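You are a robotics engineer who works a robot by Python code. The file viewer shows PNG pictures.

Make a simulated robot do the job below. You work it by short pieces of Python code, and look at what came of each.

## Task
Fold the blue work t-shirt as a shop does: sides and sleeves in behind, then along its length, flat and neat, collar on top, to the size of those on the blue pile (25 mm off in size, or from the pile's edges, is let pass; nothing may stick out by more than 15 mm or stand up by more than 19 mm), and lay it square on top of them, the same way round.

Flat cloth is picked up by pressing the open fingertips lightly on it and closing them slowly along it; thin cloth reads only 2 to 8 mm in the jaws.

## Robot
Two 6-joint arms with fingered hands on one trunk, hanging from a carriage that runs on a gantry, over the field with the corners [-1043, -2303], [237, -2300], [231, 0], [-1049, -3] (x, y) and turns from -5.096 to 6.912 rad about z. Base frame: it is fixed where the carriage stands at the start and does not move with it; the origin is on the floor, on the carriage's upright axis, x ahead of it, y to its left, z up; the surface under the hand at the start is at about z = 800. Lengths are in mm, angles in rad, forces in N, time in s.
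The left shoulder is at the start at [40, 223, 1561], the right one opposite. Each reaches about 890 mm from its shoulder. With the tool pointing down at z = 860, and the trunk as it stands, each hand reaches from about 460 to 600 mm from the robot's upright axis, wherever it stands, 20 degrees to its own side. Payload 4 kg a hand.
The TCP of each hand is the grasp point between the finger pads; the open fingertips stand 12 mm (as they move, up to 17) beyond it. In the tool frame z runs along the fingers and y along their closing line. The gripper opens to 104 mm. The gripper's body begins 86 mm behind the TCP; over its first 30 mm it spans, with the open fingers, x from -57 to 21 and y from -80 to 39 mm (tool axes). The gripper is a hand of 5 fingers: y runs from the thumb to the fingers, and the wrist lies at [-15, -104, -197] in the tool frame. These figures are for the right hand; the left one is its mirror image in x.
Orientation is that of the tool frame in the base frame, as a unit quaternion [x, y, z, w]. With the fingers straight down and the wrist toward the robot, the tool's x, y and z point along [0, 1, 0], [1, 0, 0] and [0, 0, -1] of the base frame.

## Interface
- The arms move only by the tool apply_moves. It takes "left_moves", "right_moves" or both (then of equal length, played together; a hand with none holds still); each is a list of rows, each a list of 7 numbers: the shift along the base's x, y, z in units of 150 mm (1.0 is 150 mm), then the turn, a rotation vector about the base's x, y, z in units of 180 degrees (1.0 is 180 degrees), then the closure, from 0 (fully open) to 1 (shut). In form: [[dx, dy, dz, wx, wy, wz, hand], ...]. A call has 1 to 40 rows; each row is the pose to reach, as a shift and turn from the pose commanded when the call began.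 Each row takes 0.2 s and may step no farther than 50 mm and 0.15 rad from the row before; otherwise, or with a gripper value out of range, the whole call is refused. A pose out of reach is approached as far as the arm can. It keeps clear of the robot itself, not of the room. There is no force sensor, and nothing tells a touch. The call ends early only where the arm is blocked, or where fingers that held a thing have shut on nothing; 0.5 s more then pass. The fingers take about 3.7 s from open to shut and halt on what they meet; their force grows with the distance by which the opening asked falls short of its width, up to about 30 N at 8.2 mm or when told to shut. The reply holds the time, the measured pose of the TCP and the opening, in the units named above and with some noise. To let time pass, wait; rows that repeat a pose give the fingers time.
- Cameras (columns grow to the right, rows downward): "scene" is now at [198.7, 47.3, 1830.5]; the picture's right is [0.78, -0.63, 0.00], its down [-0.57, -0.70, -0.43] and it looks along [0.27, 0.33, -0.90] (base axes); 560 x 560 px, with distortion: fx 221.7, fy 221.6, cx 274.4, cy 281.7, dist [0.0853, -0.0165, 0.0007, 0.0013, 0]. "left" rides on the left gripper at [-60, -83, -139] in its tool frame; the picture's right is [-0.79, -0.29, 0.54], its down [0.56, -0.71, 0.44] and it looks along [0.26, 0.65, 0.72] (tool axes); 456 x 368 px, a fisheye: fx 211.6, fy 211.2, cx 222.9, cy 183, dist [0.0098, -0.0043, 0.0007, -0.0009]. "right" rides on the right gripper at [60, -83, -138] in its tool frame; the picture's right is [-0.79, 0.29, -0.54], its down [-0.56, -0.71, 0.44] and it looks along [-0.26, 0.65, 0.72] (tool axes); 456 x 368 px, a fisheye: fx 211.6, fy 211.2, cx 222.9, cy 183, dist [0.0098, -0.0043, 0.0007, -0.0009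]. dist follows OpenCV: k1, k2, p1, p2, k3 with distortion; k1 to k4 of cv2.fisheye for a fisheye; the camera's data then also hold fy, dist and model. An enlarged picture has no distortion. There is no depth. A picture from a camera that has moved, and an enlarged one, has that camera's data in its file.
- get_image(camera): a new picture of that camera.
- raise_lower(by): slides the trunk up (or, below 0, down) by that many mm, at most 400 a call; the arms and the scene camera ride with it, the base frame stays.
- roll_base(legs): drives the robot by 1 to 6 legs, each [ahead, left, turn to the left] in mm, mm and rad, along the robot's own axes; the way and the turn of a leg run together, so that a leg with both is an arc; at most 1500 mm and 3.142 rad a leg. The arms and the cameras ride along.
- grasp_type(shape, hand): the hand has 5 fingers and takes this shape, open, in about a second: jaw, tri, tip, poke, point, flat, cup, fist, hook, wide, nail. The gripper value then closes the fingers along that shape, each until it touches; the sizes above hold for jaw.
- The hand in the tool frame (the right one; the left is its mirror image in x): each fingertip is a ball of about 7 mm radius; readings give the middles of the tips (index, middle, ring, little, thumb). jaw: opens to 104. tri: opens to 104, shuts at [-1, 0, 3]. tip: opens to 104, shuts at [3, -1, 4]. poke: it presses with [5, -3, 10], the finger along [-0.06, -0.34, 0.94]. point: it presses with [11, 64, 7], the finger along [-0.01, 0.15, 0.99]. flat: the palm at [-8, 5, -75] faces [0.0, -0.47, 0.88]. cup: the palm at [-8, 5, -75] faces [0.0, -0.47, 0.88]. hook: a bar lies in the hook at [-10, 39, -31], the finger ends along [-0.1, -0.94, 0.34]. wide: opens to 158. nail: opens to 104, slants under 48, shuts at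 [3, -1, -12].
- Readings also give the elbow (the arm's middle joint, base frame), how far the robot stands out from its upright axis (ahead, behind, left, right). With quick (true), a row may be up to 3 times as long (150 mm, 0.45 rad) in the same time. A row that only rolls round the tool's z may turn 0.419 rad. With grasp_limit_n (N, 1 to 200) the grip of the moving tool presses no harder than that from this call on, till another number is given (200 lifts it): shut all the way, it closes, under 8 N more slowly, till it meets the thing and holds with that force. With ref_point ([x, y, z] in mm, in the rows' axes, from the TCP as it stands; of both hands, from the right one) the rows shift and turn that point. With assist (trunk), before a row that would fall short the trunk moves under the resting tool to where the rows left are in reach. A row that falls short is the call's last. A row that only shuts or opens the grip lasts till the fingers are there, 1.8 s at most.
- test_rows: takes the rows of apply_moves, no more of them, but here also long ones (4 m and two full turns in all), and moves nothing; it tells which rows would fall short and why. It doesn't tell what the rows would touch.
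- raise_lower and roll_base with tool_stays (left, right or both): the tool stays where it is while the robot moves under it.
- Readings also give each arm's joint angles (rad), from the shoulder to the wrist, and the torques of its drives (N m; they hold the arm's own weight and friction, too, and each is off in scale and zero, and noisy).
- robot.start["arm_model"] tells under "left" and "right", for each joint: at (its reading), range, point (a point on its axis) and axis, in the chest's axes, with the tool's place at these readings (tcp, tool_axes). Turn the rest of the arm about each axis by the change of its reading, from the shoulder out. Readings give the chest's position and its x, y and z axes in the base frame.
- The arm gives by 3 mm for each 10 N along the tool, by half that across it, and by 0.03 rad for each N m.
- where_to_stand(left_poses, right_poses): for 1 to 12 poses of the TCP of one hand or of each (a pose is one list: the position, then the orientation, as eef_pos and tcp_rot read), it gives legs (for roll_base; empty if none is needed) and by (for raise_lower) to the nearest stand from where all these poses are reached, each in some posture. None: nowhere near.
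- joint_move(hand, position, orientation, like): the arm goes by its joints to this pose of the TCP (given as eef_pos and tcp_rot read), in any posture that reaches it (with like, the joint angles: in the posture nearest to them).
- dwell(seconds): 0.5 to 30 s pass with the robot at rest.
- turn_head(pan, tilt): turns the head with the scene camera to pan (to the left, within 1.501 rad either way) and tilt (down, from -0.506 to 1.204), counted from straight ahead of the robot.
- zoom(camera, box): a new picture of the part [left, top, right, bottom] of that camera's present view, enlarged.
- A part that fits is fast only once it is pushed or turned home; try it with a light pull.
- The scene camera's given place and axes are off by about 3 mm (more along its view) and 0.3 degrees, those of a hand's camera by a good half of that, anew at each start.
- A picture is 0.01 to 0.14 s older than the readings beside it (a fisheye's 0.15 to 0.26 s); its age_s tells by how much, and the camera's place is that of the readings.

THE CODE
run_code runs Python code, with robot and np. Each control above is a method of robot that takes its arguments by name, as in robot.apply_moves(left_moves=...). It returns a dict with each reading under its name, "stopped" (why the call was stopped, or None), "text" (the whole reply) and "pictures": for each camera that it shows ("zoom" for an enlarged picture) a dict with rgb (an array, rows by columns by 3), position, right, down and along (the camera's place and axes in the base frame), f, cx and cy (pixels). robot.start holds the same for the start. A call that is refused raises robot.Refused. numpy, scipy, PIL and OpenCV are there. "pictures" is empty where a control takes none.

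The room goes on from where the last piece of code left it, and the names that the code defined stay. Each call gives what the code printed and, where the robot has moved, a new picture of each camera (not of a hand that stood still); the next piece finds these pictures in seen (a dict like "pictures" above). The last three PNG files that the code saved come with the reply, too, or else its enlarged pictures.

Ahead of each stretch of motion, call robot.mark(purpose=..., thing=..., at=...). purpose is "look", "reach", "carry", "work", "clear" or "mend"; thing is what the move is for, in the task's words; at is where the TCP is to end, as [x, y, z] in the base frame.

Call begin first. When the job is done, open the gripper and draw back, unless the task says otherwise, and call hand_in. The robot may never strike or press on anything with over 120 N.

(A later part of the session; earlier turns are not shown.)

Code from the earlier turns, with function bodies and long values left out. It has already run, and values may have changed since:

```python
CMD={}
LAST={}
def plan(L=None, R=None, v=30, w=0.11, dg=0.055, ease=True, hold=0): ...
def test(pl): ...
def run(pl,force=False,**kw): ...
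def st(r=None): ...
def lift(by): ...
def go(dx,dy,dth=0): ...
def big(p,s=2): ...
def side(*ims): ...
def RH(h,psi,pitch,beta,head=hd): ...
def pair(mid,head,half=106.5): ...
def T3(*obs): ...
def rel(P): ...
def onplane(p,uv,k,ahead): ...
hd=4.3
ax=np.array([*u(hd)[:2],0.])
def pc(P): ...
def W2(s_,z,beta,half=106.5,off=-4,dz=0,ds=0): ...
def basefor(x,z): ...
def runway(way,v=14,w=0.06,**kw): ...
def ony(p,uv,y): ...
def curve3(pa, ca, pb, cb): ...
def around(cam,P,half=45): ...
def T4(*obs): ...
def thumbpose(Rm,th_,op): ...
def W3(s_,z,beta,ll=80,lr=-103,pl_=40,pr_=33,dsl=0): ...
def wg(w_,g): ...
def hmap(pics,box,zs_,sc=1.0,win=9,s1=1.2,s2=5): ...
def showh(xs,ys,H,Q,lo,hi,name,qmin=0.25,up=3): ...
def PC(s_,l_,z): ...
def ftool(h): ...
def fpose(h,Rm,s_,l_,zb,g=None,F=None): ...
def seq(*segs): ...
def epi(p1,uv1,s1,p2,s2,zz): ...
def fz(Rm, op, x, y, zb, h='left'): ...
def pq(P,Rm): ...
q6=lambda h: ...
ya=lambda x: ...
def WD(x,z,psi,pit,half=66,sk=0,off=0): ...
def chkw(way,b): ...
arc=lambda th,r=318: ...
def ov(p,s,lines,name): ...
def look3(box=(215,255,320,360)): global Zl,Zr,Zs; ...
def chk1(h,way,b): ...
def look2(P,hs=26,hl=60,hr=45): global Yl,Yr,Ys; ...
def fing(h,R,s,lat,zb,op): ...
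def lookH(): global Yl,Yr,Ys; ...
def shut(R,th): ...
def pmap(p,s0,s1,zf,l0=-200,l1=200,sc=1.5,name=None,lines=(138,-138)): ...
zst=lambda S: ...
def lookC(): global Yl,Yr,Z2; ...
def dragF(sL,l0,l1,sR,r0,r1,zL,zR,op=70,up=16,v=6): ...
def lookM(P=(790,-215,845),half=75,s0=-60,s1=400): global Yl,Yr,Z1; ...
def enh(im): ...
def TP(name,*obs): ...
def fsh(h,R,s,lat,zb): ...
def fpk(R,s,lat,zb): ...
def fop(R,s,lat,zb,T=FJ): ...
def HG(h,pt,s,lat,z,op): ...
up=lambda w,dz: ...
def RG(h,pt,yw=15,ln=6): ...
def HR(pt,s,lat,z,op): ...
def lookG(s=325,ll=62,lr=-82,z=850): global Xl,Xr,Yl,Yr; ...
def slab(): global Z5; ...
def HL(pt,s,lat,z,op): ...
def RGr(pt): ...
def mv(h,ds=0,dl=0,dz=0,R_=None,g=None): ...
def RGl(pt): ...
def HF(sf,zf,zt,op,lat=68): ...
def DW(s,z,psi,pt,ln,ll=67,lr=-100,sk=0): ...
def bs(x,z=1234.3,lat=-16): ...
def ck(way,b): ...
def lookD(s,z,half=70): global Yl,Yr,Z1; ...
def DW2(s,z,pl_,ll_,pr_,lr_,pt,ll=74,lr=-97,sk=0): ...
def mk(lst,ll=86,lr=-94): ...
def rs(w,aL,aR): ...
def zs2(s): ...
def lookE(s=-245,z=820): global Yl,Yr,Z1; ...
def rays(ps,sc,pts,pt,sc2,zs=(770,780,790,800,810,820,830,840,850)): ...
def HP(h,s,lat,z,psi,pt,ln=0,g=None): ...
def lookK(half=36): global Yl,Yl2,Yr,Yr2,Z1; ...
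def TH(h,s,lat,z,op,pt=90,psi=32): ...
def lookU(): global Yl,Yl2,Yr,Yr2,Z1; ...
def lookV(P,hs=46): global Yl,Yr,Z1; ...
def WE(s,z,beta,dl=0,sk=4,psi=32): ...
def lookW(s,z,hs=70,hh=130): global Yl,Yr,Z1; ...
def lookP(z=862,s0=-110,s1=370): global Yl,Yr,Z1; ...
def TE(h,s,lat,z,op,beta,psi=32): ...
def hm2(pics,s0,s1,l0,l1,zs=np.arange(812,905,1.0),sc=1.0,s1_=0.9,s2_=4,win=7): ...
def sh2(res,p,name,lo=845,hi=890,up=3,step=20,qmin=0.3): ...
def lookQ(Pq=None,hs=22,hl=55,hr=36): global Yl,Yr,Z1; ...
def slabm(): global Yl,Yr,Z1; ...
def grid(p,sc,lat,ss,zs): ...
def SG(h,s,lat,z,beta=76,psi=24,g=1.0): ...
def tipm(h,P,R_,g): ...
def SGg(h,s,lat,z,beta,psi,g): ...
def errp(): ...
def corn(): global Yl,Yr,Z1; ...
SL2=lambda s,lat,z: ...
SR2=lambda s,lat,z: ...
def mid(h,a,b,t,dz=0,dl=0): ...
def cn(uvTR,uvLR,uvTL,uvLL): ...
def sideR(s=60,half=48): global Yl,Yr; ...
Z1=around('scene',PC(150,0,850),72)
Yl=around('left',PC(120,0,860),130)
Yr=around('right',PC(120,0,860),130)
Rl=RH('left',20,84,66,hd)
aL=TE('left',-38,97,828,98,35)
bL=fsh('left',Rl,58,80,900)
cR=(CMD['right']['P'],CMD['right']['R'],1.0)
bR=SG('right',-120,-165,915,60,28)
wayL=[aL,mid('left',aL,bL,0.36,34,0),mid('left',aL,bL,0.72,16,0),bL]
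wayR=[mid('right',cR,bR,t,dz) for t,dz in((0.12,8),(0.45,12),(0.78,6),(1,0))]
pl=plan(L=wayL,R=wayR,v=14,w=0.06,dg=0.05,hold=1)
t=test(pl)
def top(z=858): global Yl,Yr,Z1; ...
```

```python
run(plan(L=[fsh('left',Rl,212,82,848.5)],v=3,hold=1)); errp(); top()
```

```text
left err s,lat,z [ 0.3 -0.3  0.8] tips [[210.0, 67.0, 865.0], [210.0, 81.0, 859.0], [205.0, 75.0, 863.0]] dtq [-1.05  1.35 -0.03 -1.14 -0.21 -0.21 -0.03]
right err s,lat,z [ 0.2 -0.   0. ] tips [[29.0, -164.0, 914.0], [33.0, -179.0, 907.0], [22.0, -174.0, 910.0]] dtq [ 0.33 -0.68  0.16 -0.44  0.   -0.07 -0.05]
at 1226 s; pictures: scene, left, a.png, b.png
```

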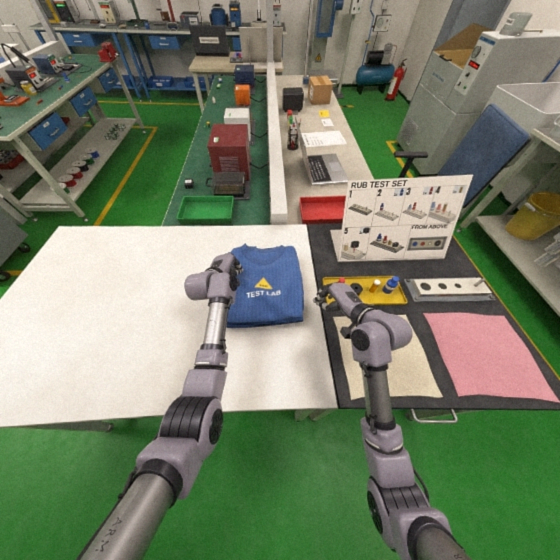

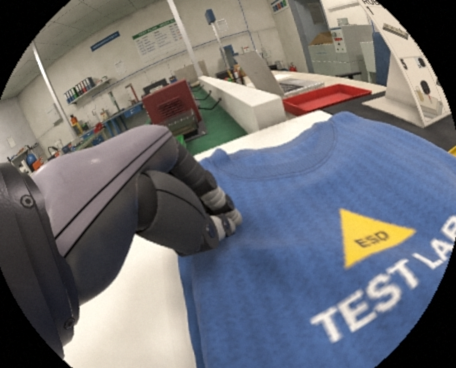

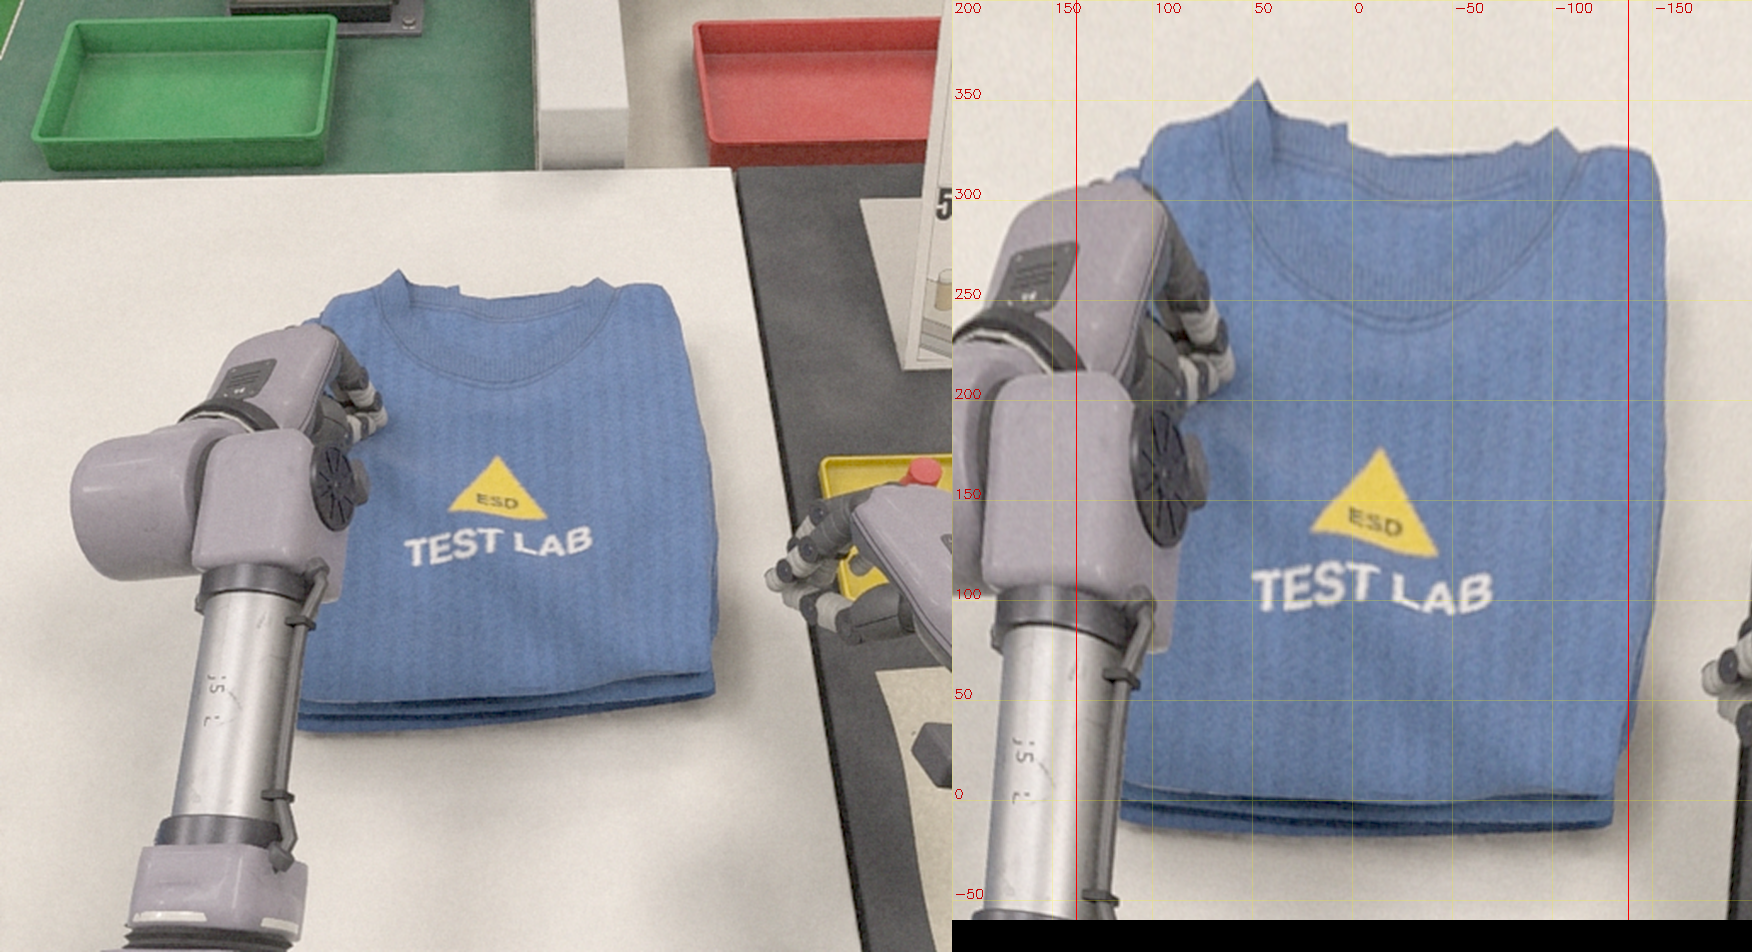

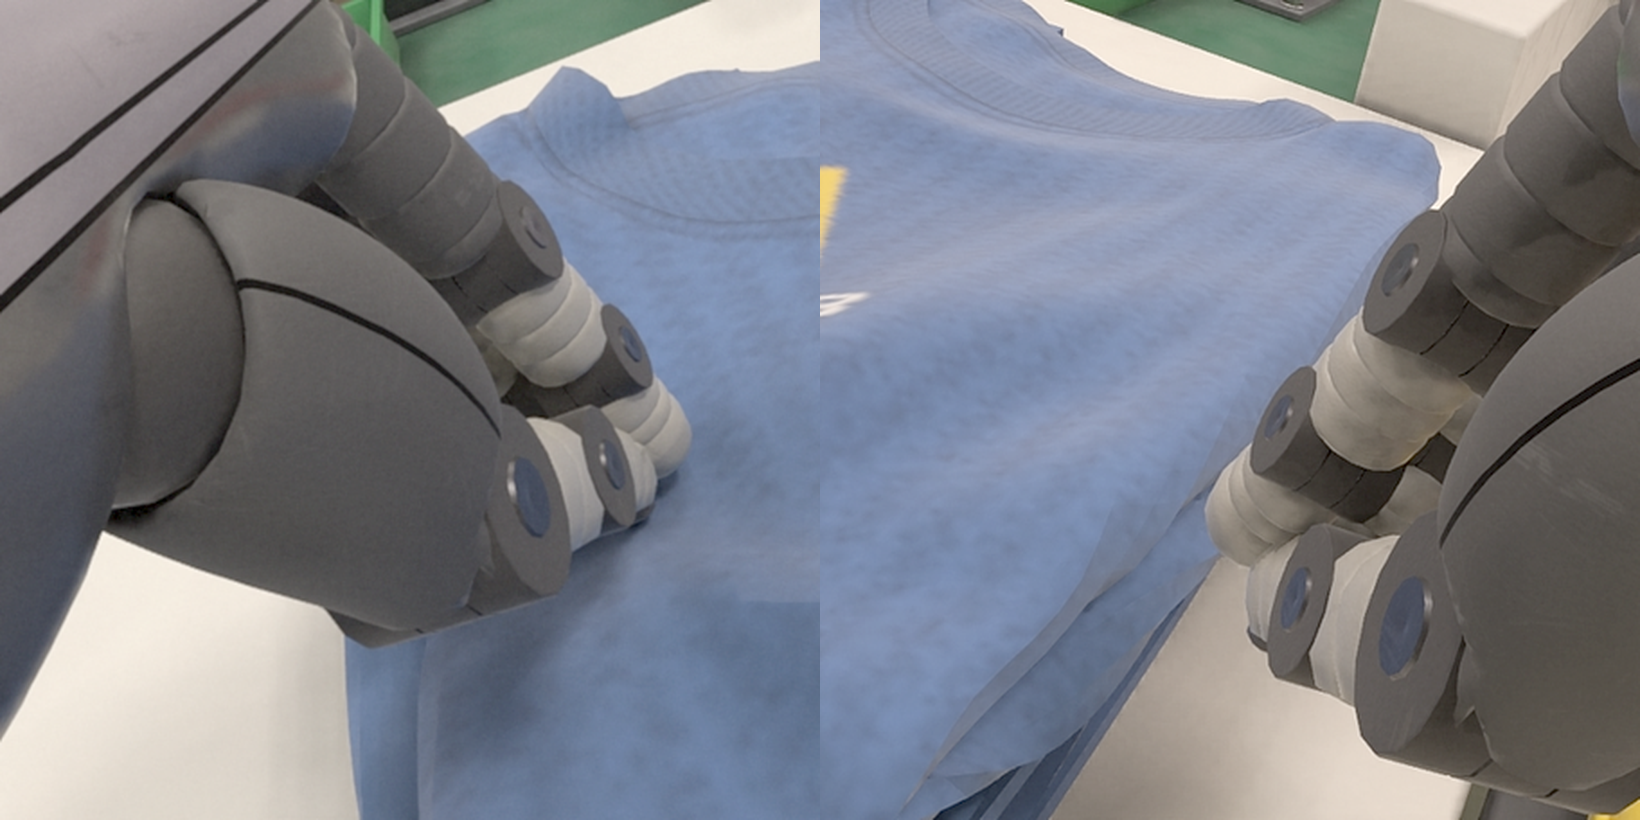

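```python
run(plan(L=[fsh('left',Rl,212,85,846.5),fsh('left',Rl,212,94,846.5)],v=3,hold=1)); errp(); top()
```

```text
left err s,lat,z [-0.2  0.4  0.2] tips [[210.0, 80.0, 863.0], [209.0, 94.0, 857.0], [205.0, 88.0, 860.0]] dtq [-1.42  1.69 -0.38 -0.55 -0.05 -0.38 -0.12]
right err s,lat,z [ 0.3 -0.1  0.1] tips [[28.0, -165.0, 913.0], [34.0, -179.0, 907.0], [22.0, -175.0, 909.0]] dtq [-0.44 -0.12 -0.05  0.08 -0.01  0.    0.08]
at 1232 s; pictures: scene, left, a.png, b.png
```

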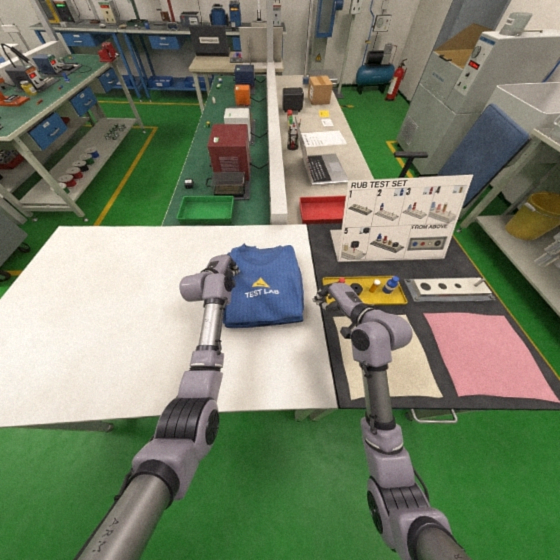

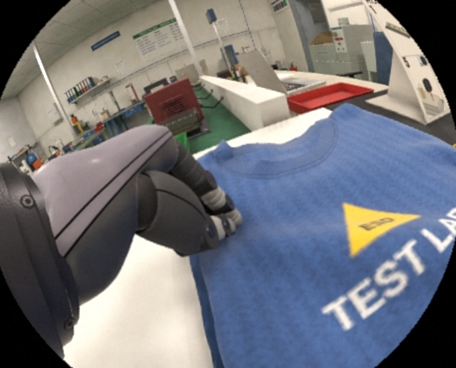

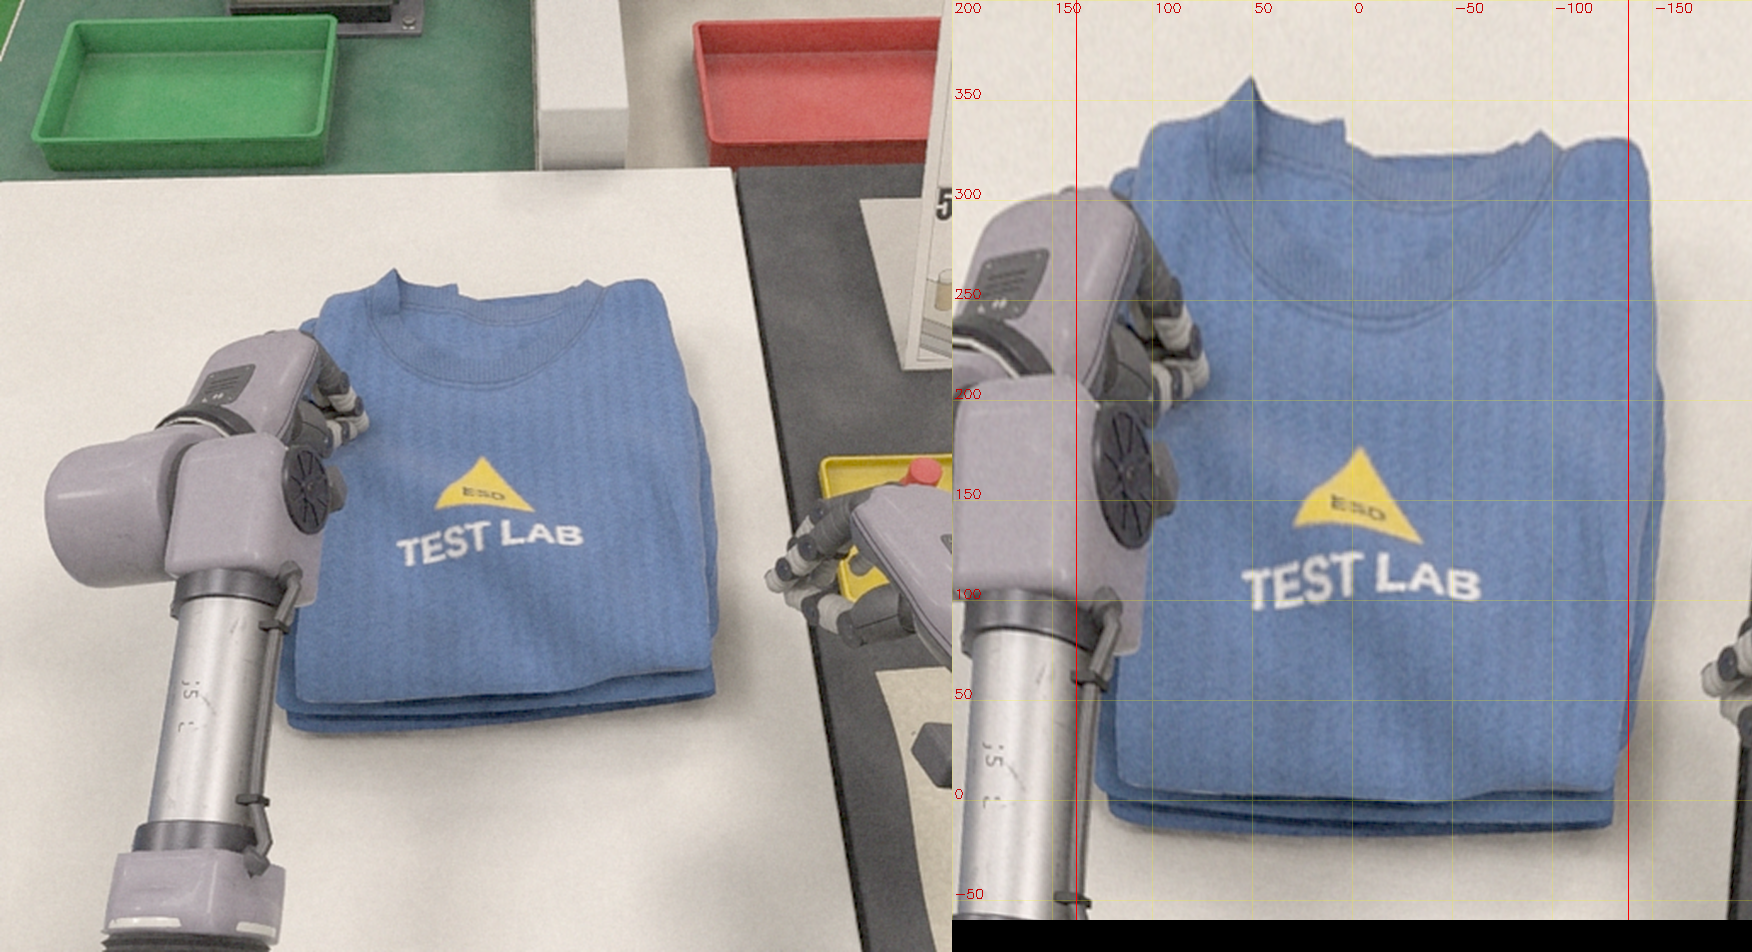

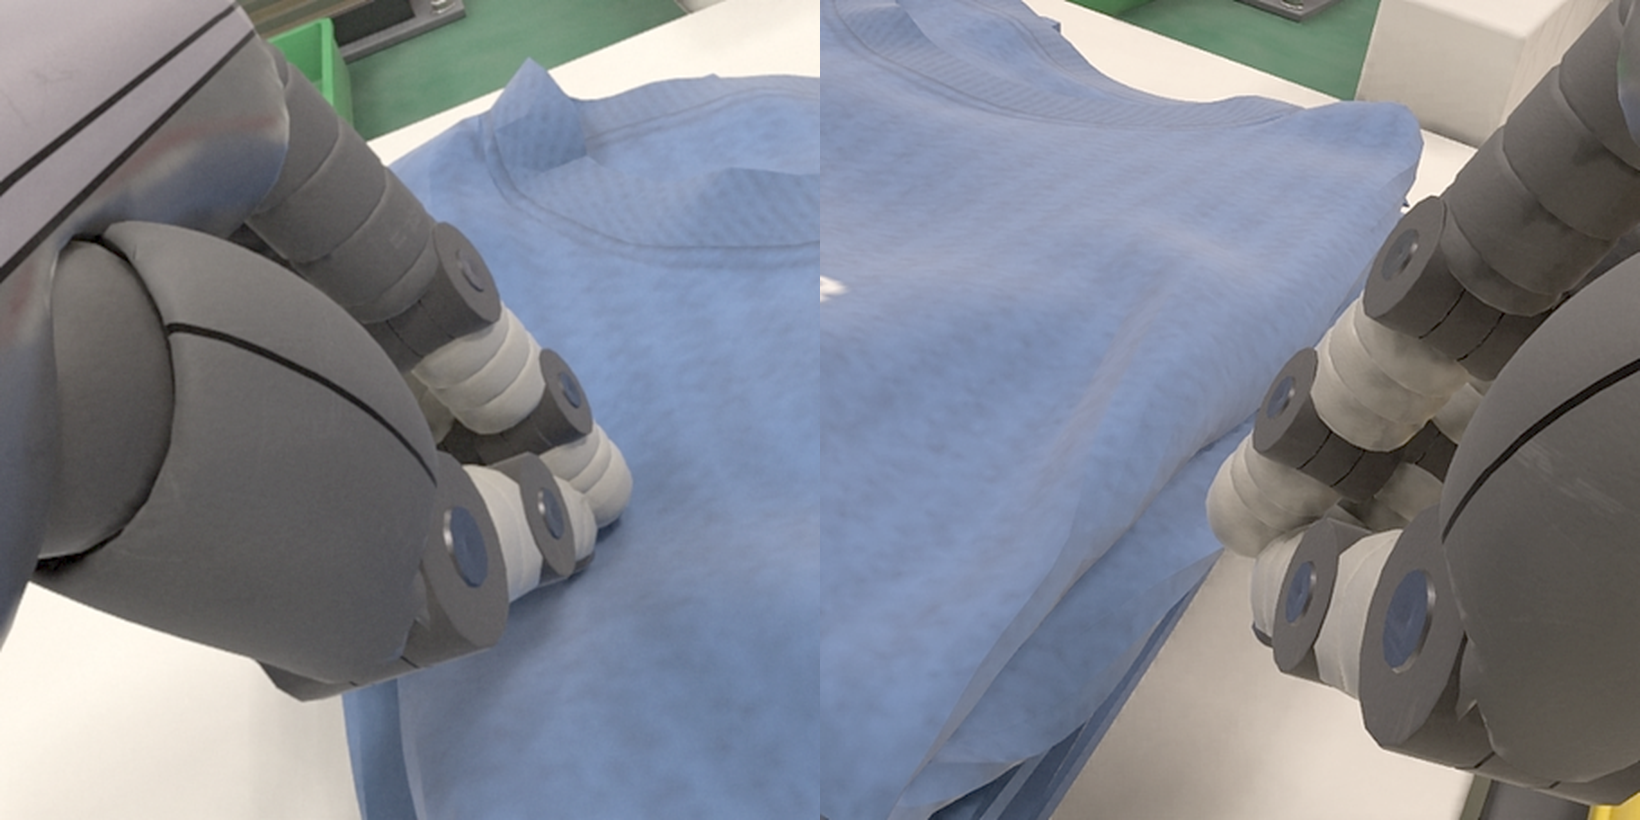

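```python
def rowsL(lst): return {'left':[fsh('left',Rl,*x) for x in lst]}
run(rowsL([(212,94,844.5),(212,94,842.5),(212,94,842),(212,94,842),(212,94,842),(212,94,842),(212,94,842),(212,94,845),(212,94,848)])); errp(); top()
```

```text
left err s,lat,z [-1.1  0.5 -0.5] tips [[209.0, 80.0, 863.0], [208.0, 94.0, 858.0], [204.0, 88.0, 861.0]] dtq [ 0.06  1.28 -0.21 -1.03  0.02 -0.22 -0.07]
right err s,lat,z [ 0.2 -0.   0.1] tips [[29.0, -165.0, 914.0], [34.0, -179.0, 908.0], [23.0, -176.0, 908.0]] dtq [-0.61 -0.74 -0.07 -0.07  0.04 -0.06  0.07]
at 1239 s; pictures: scene, a.png, b.png
```

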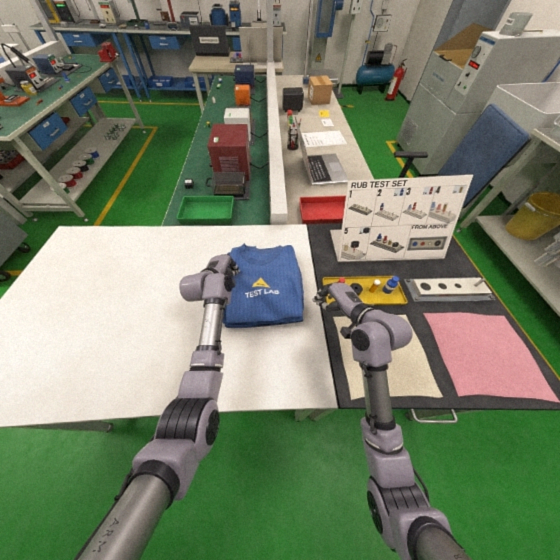

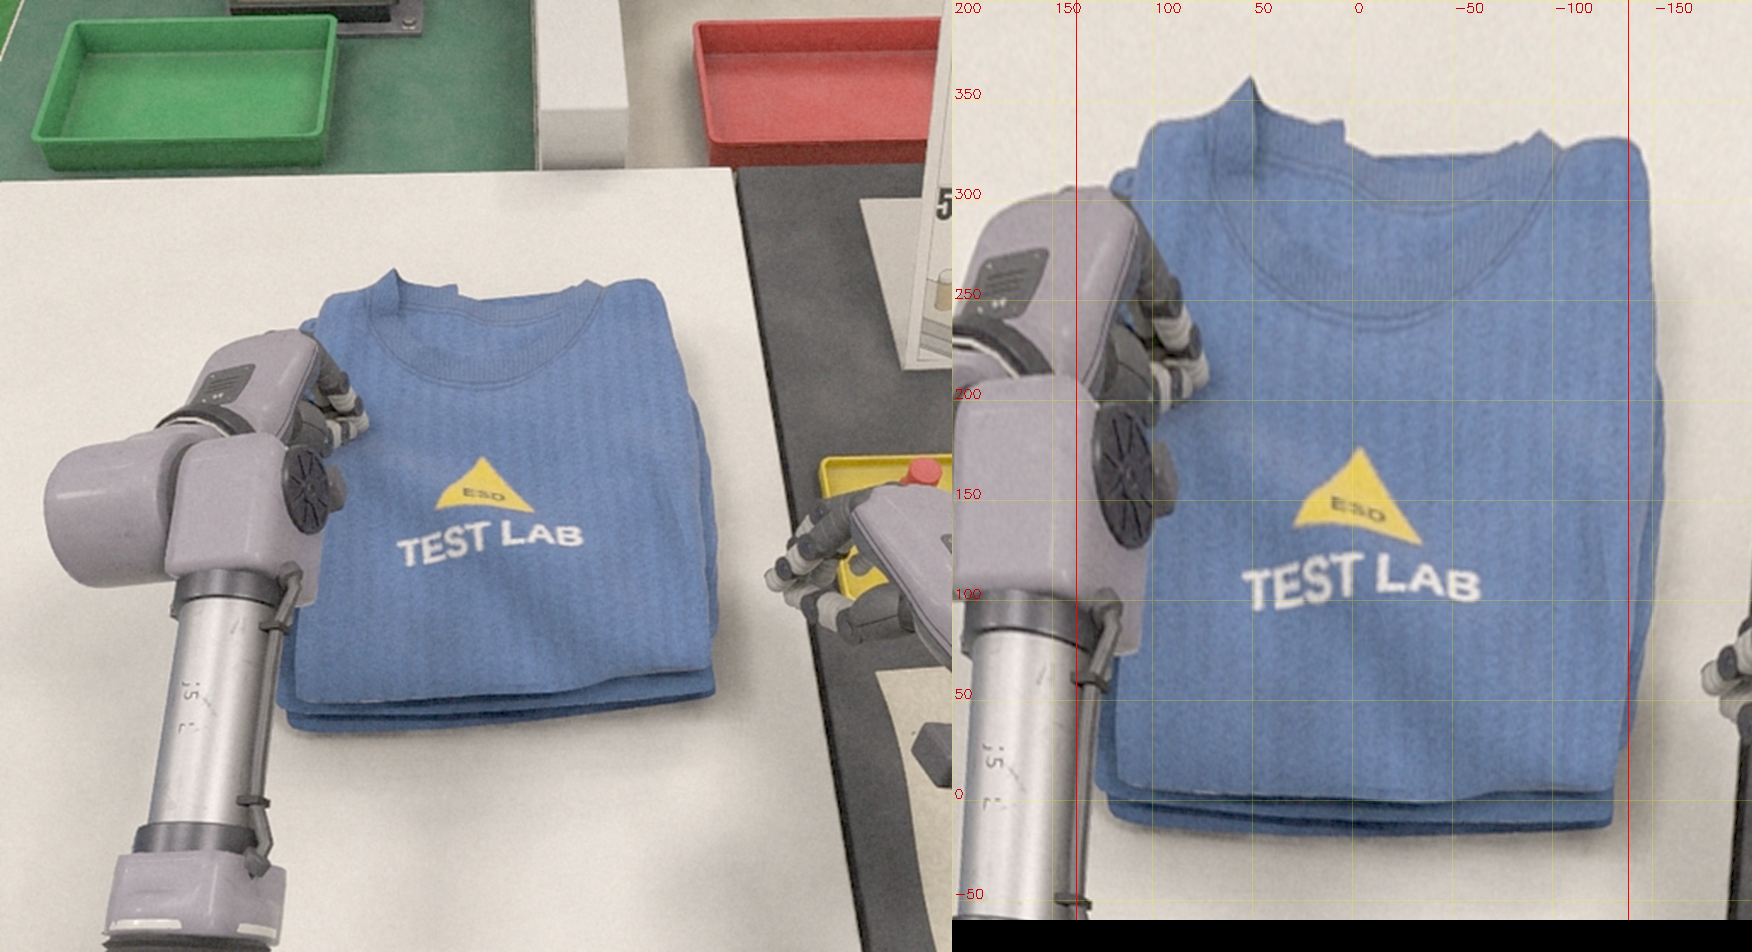

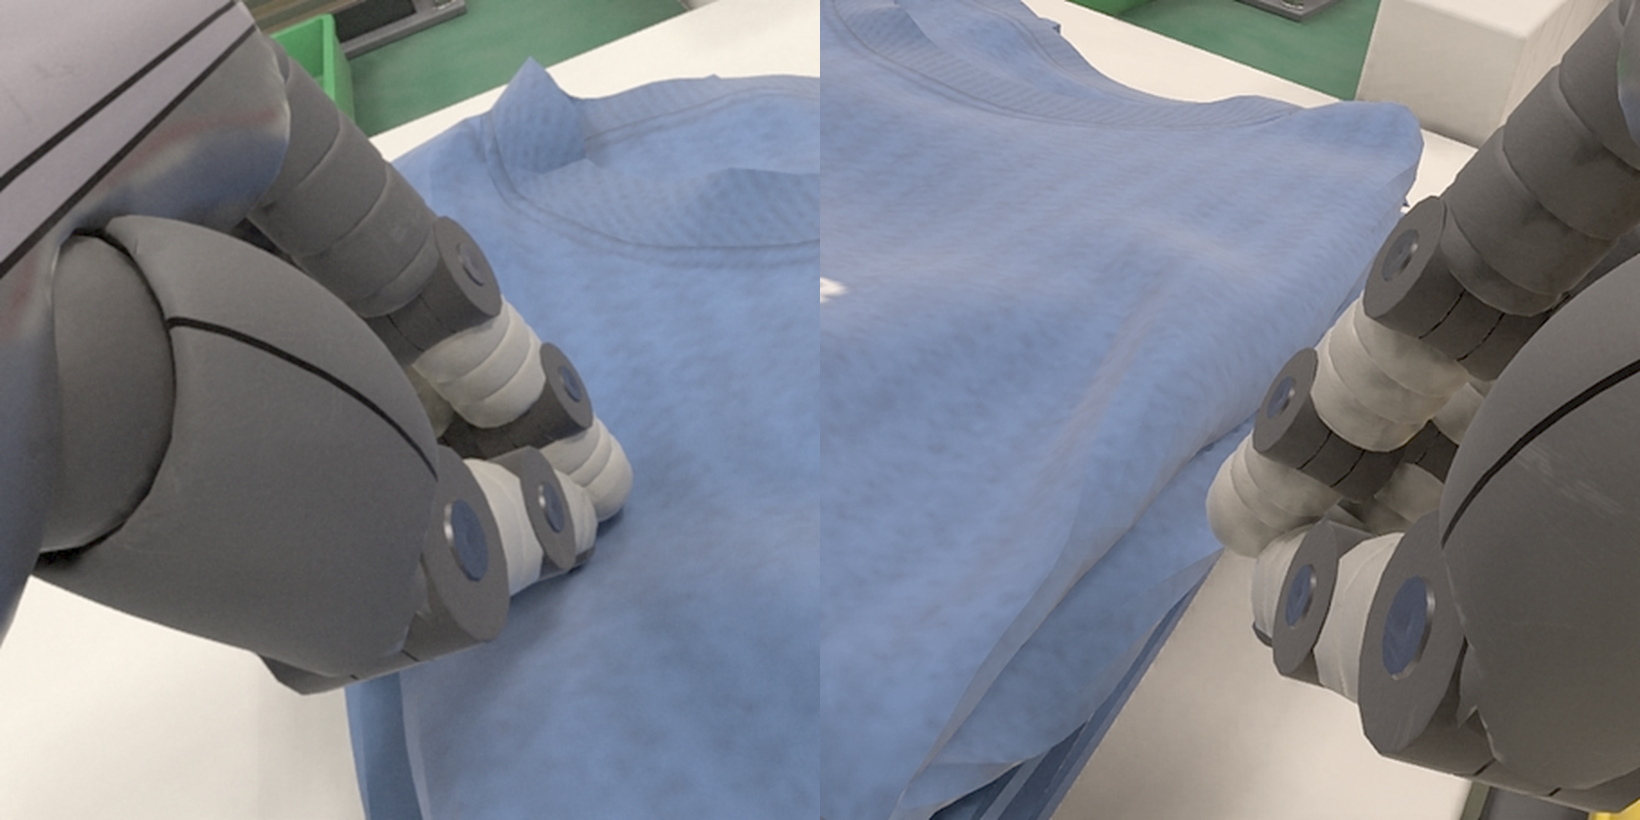

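```python
way=[fsh('left',Rl,212,79,848),fsh('left',Rl,210,78,868),fsh('left',Rl,198,62,868),fsh('left',Rl,196,60,846)]
pl=plan(L=way,v=5); print(test(pl))
run(pl); errp()
run(rowsL([(196,60,844),(196,60,843),(196,62,843),(196,64,843),(196,66,843),(196,68,843),(196,70,843),(196,72,843),(196,72,843)])); errp(); top()
```

```text
['every row is in reach']
left err s,lat,z [-0.2  0.7  1.9] tips [[191.0, 46.0, 864.0], [196.0, 60.0, 857.0], [191.0, 55.0, 864.0]] dtq [-4.66  0.52 -0.18 -2.43 -0.3  -0.86 -0.08]
right err s,lat,z [ 0.7 -0.2  0.2] tips [[30.0, -165.0, 914.0], [36.0, -179.0, 908.0], [23.0, -176.0, 909.0]] dtq [-0.45  0.45  0.29 -0.42  0.06 -0.08  0.04]
left err s,lat,z [ 1.1 -1.3  3.6] tips [[192.0, 55.0, 861.0], [198.0, 70.0, 858.0], [192.0, 65.0, 862.0]] dtq [-6.46  2.69 -0.24 -3.23 -0.78 -1.19 -0.24]
right err s,lat,z [ 0.9 -0.7  0.4] tips [[30.0, -166.0, 914.0], [35.0, -180.0, 908.0], [24.0, -176.0, 909.0]] dtq [-0.8  -0.45  0.38  0.05  0.06 -0.05  0.06]
at 1250 s; pictures: scene, left, a.png, b.png
```

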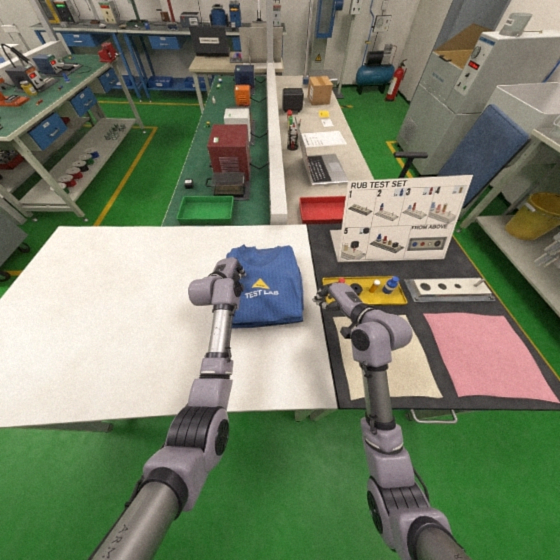

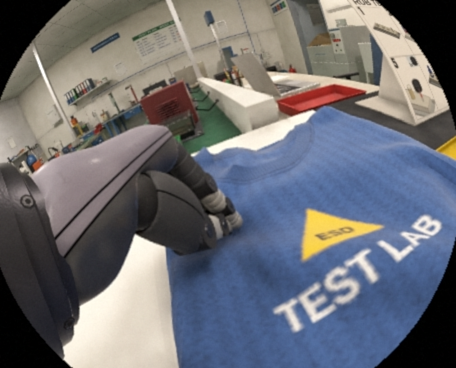

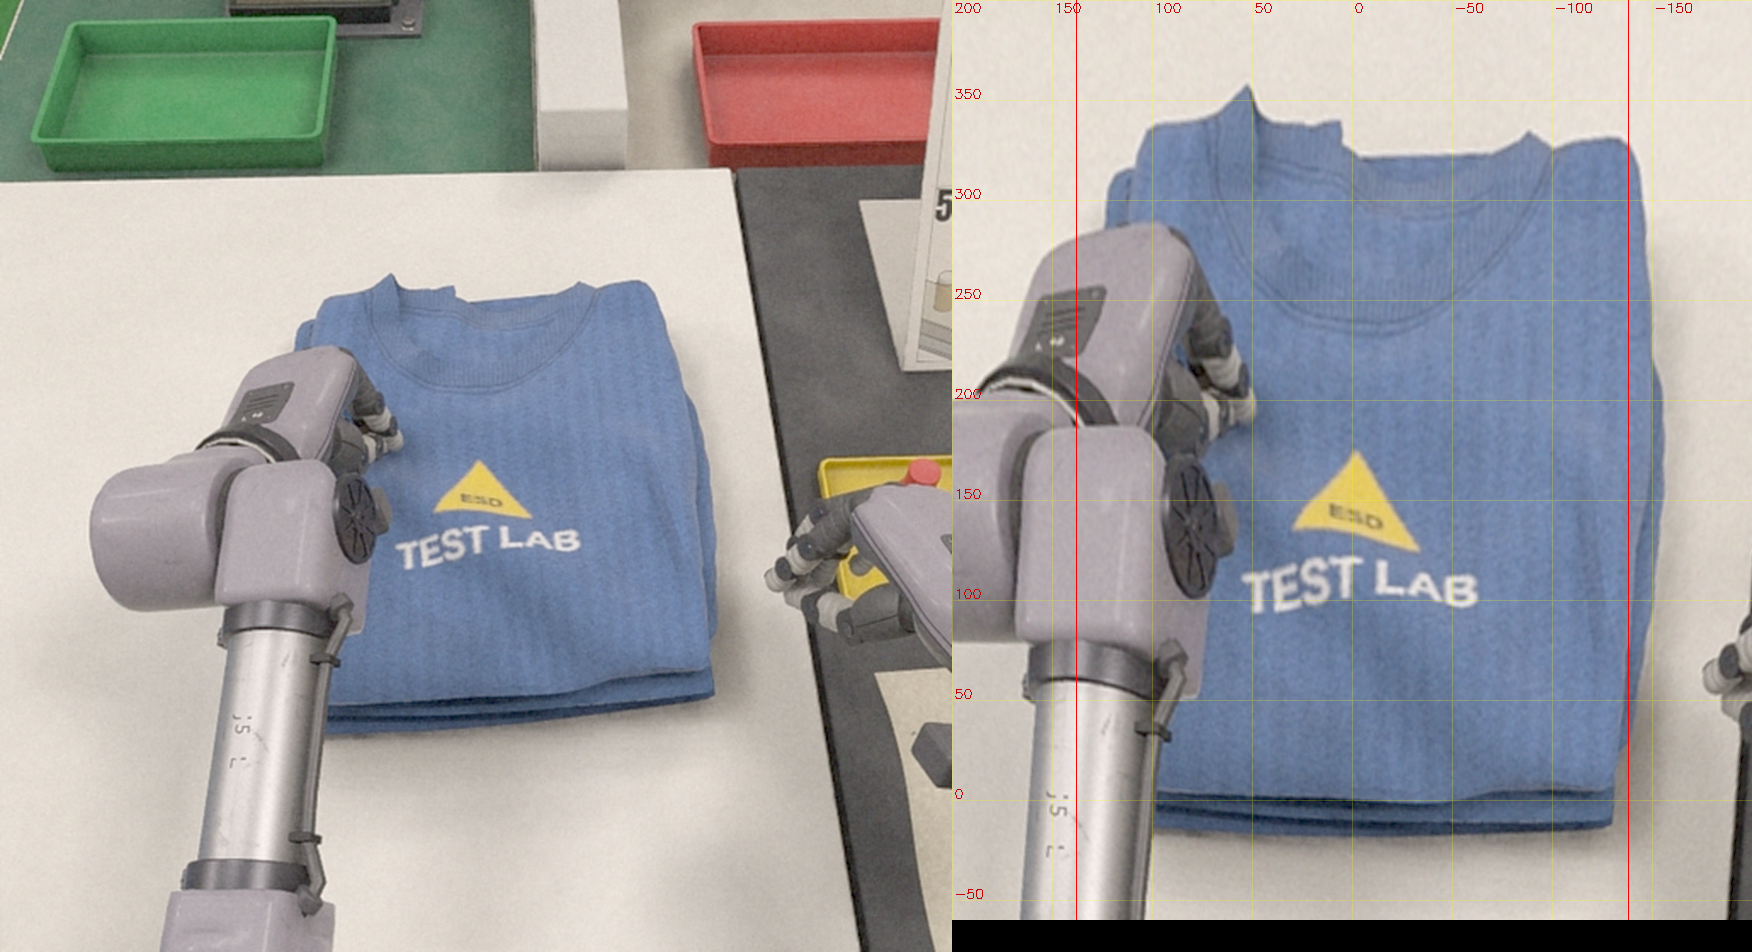

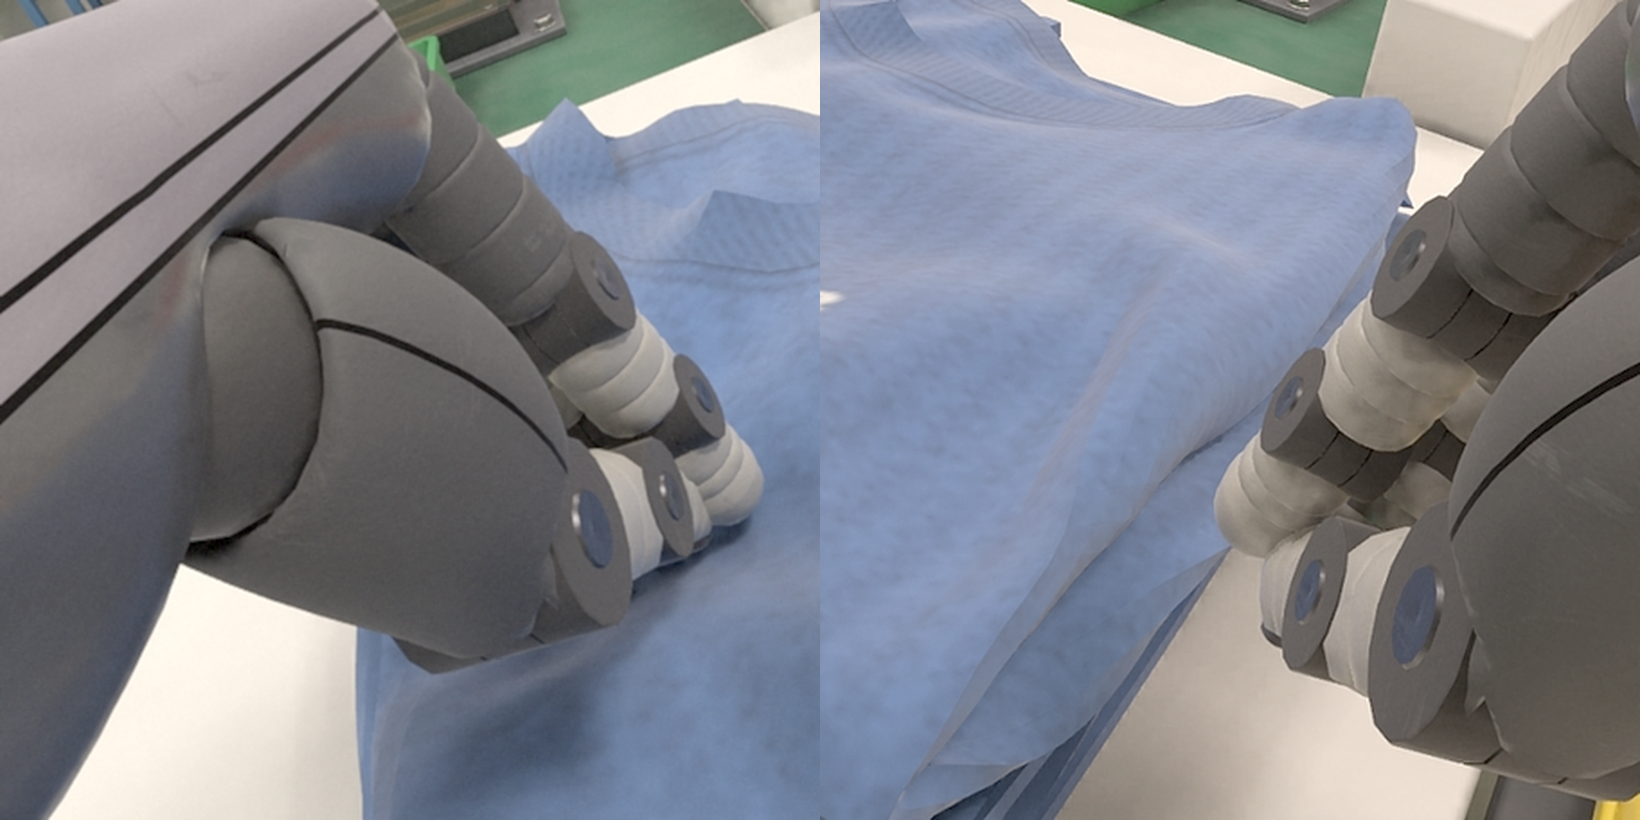

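```python
robot.mark(purpose='mend',thing='blue work t-shirt (see its left edge before the next grip)',at=[float(x) for x in SG('left',170,205,905,60,34)[0]])
way=[fsh('left',Rl,196,70,862),fsh('left',Rl,194,85,895),SG('left',170,205,905,60,34)]
run(plan(L=way,v=14)); errp(); top()
Yl=around('left',PC(170,115,850),110); big(Yl,2).save('/tmp/c.png')
```

```text
left err s,lat,z [-0.8  1.  -0.4] tips [[167.0, 206.0, 903.0], [172.0, 219.0, 895.0], [160.0, 216.0, 899.0]] dtq [-2.34  5.43  0.02 -0.01  0.57 -0.17  0.05]
right err s,lat,z [-0.  -0.1 -0.1] tips [[29.0, -165.0, 914.0], [35.0, -178.0, 906.0], [22.0, -177.0, 908.0]] dtq [ 0.19 -0.43  0.52 -0.24 -0.01 -0.07  0.01]
at 1253 s; pictures: scene, left, a.png, b.png, c.png
```

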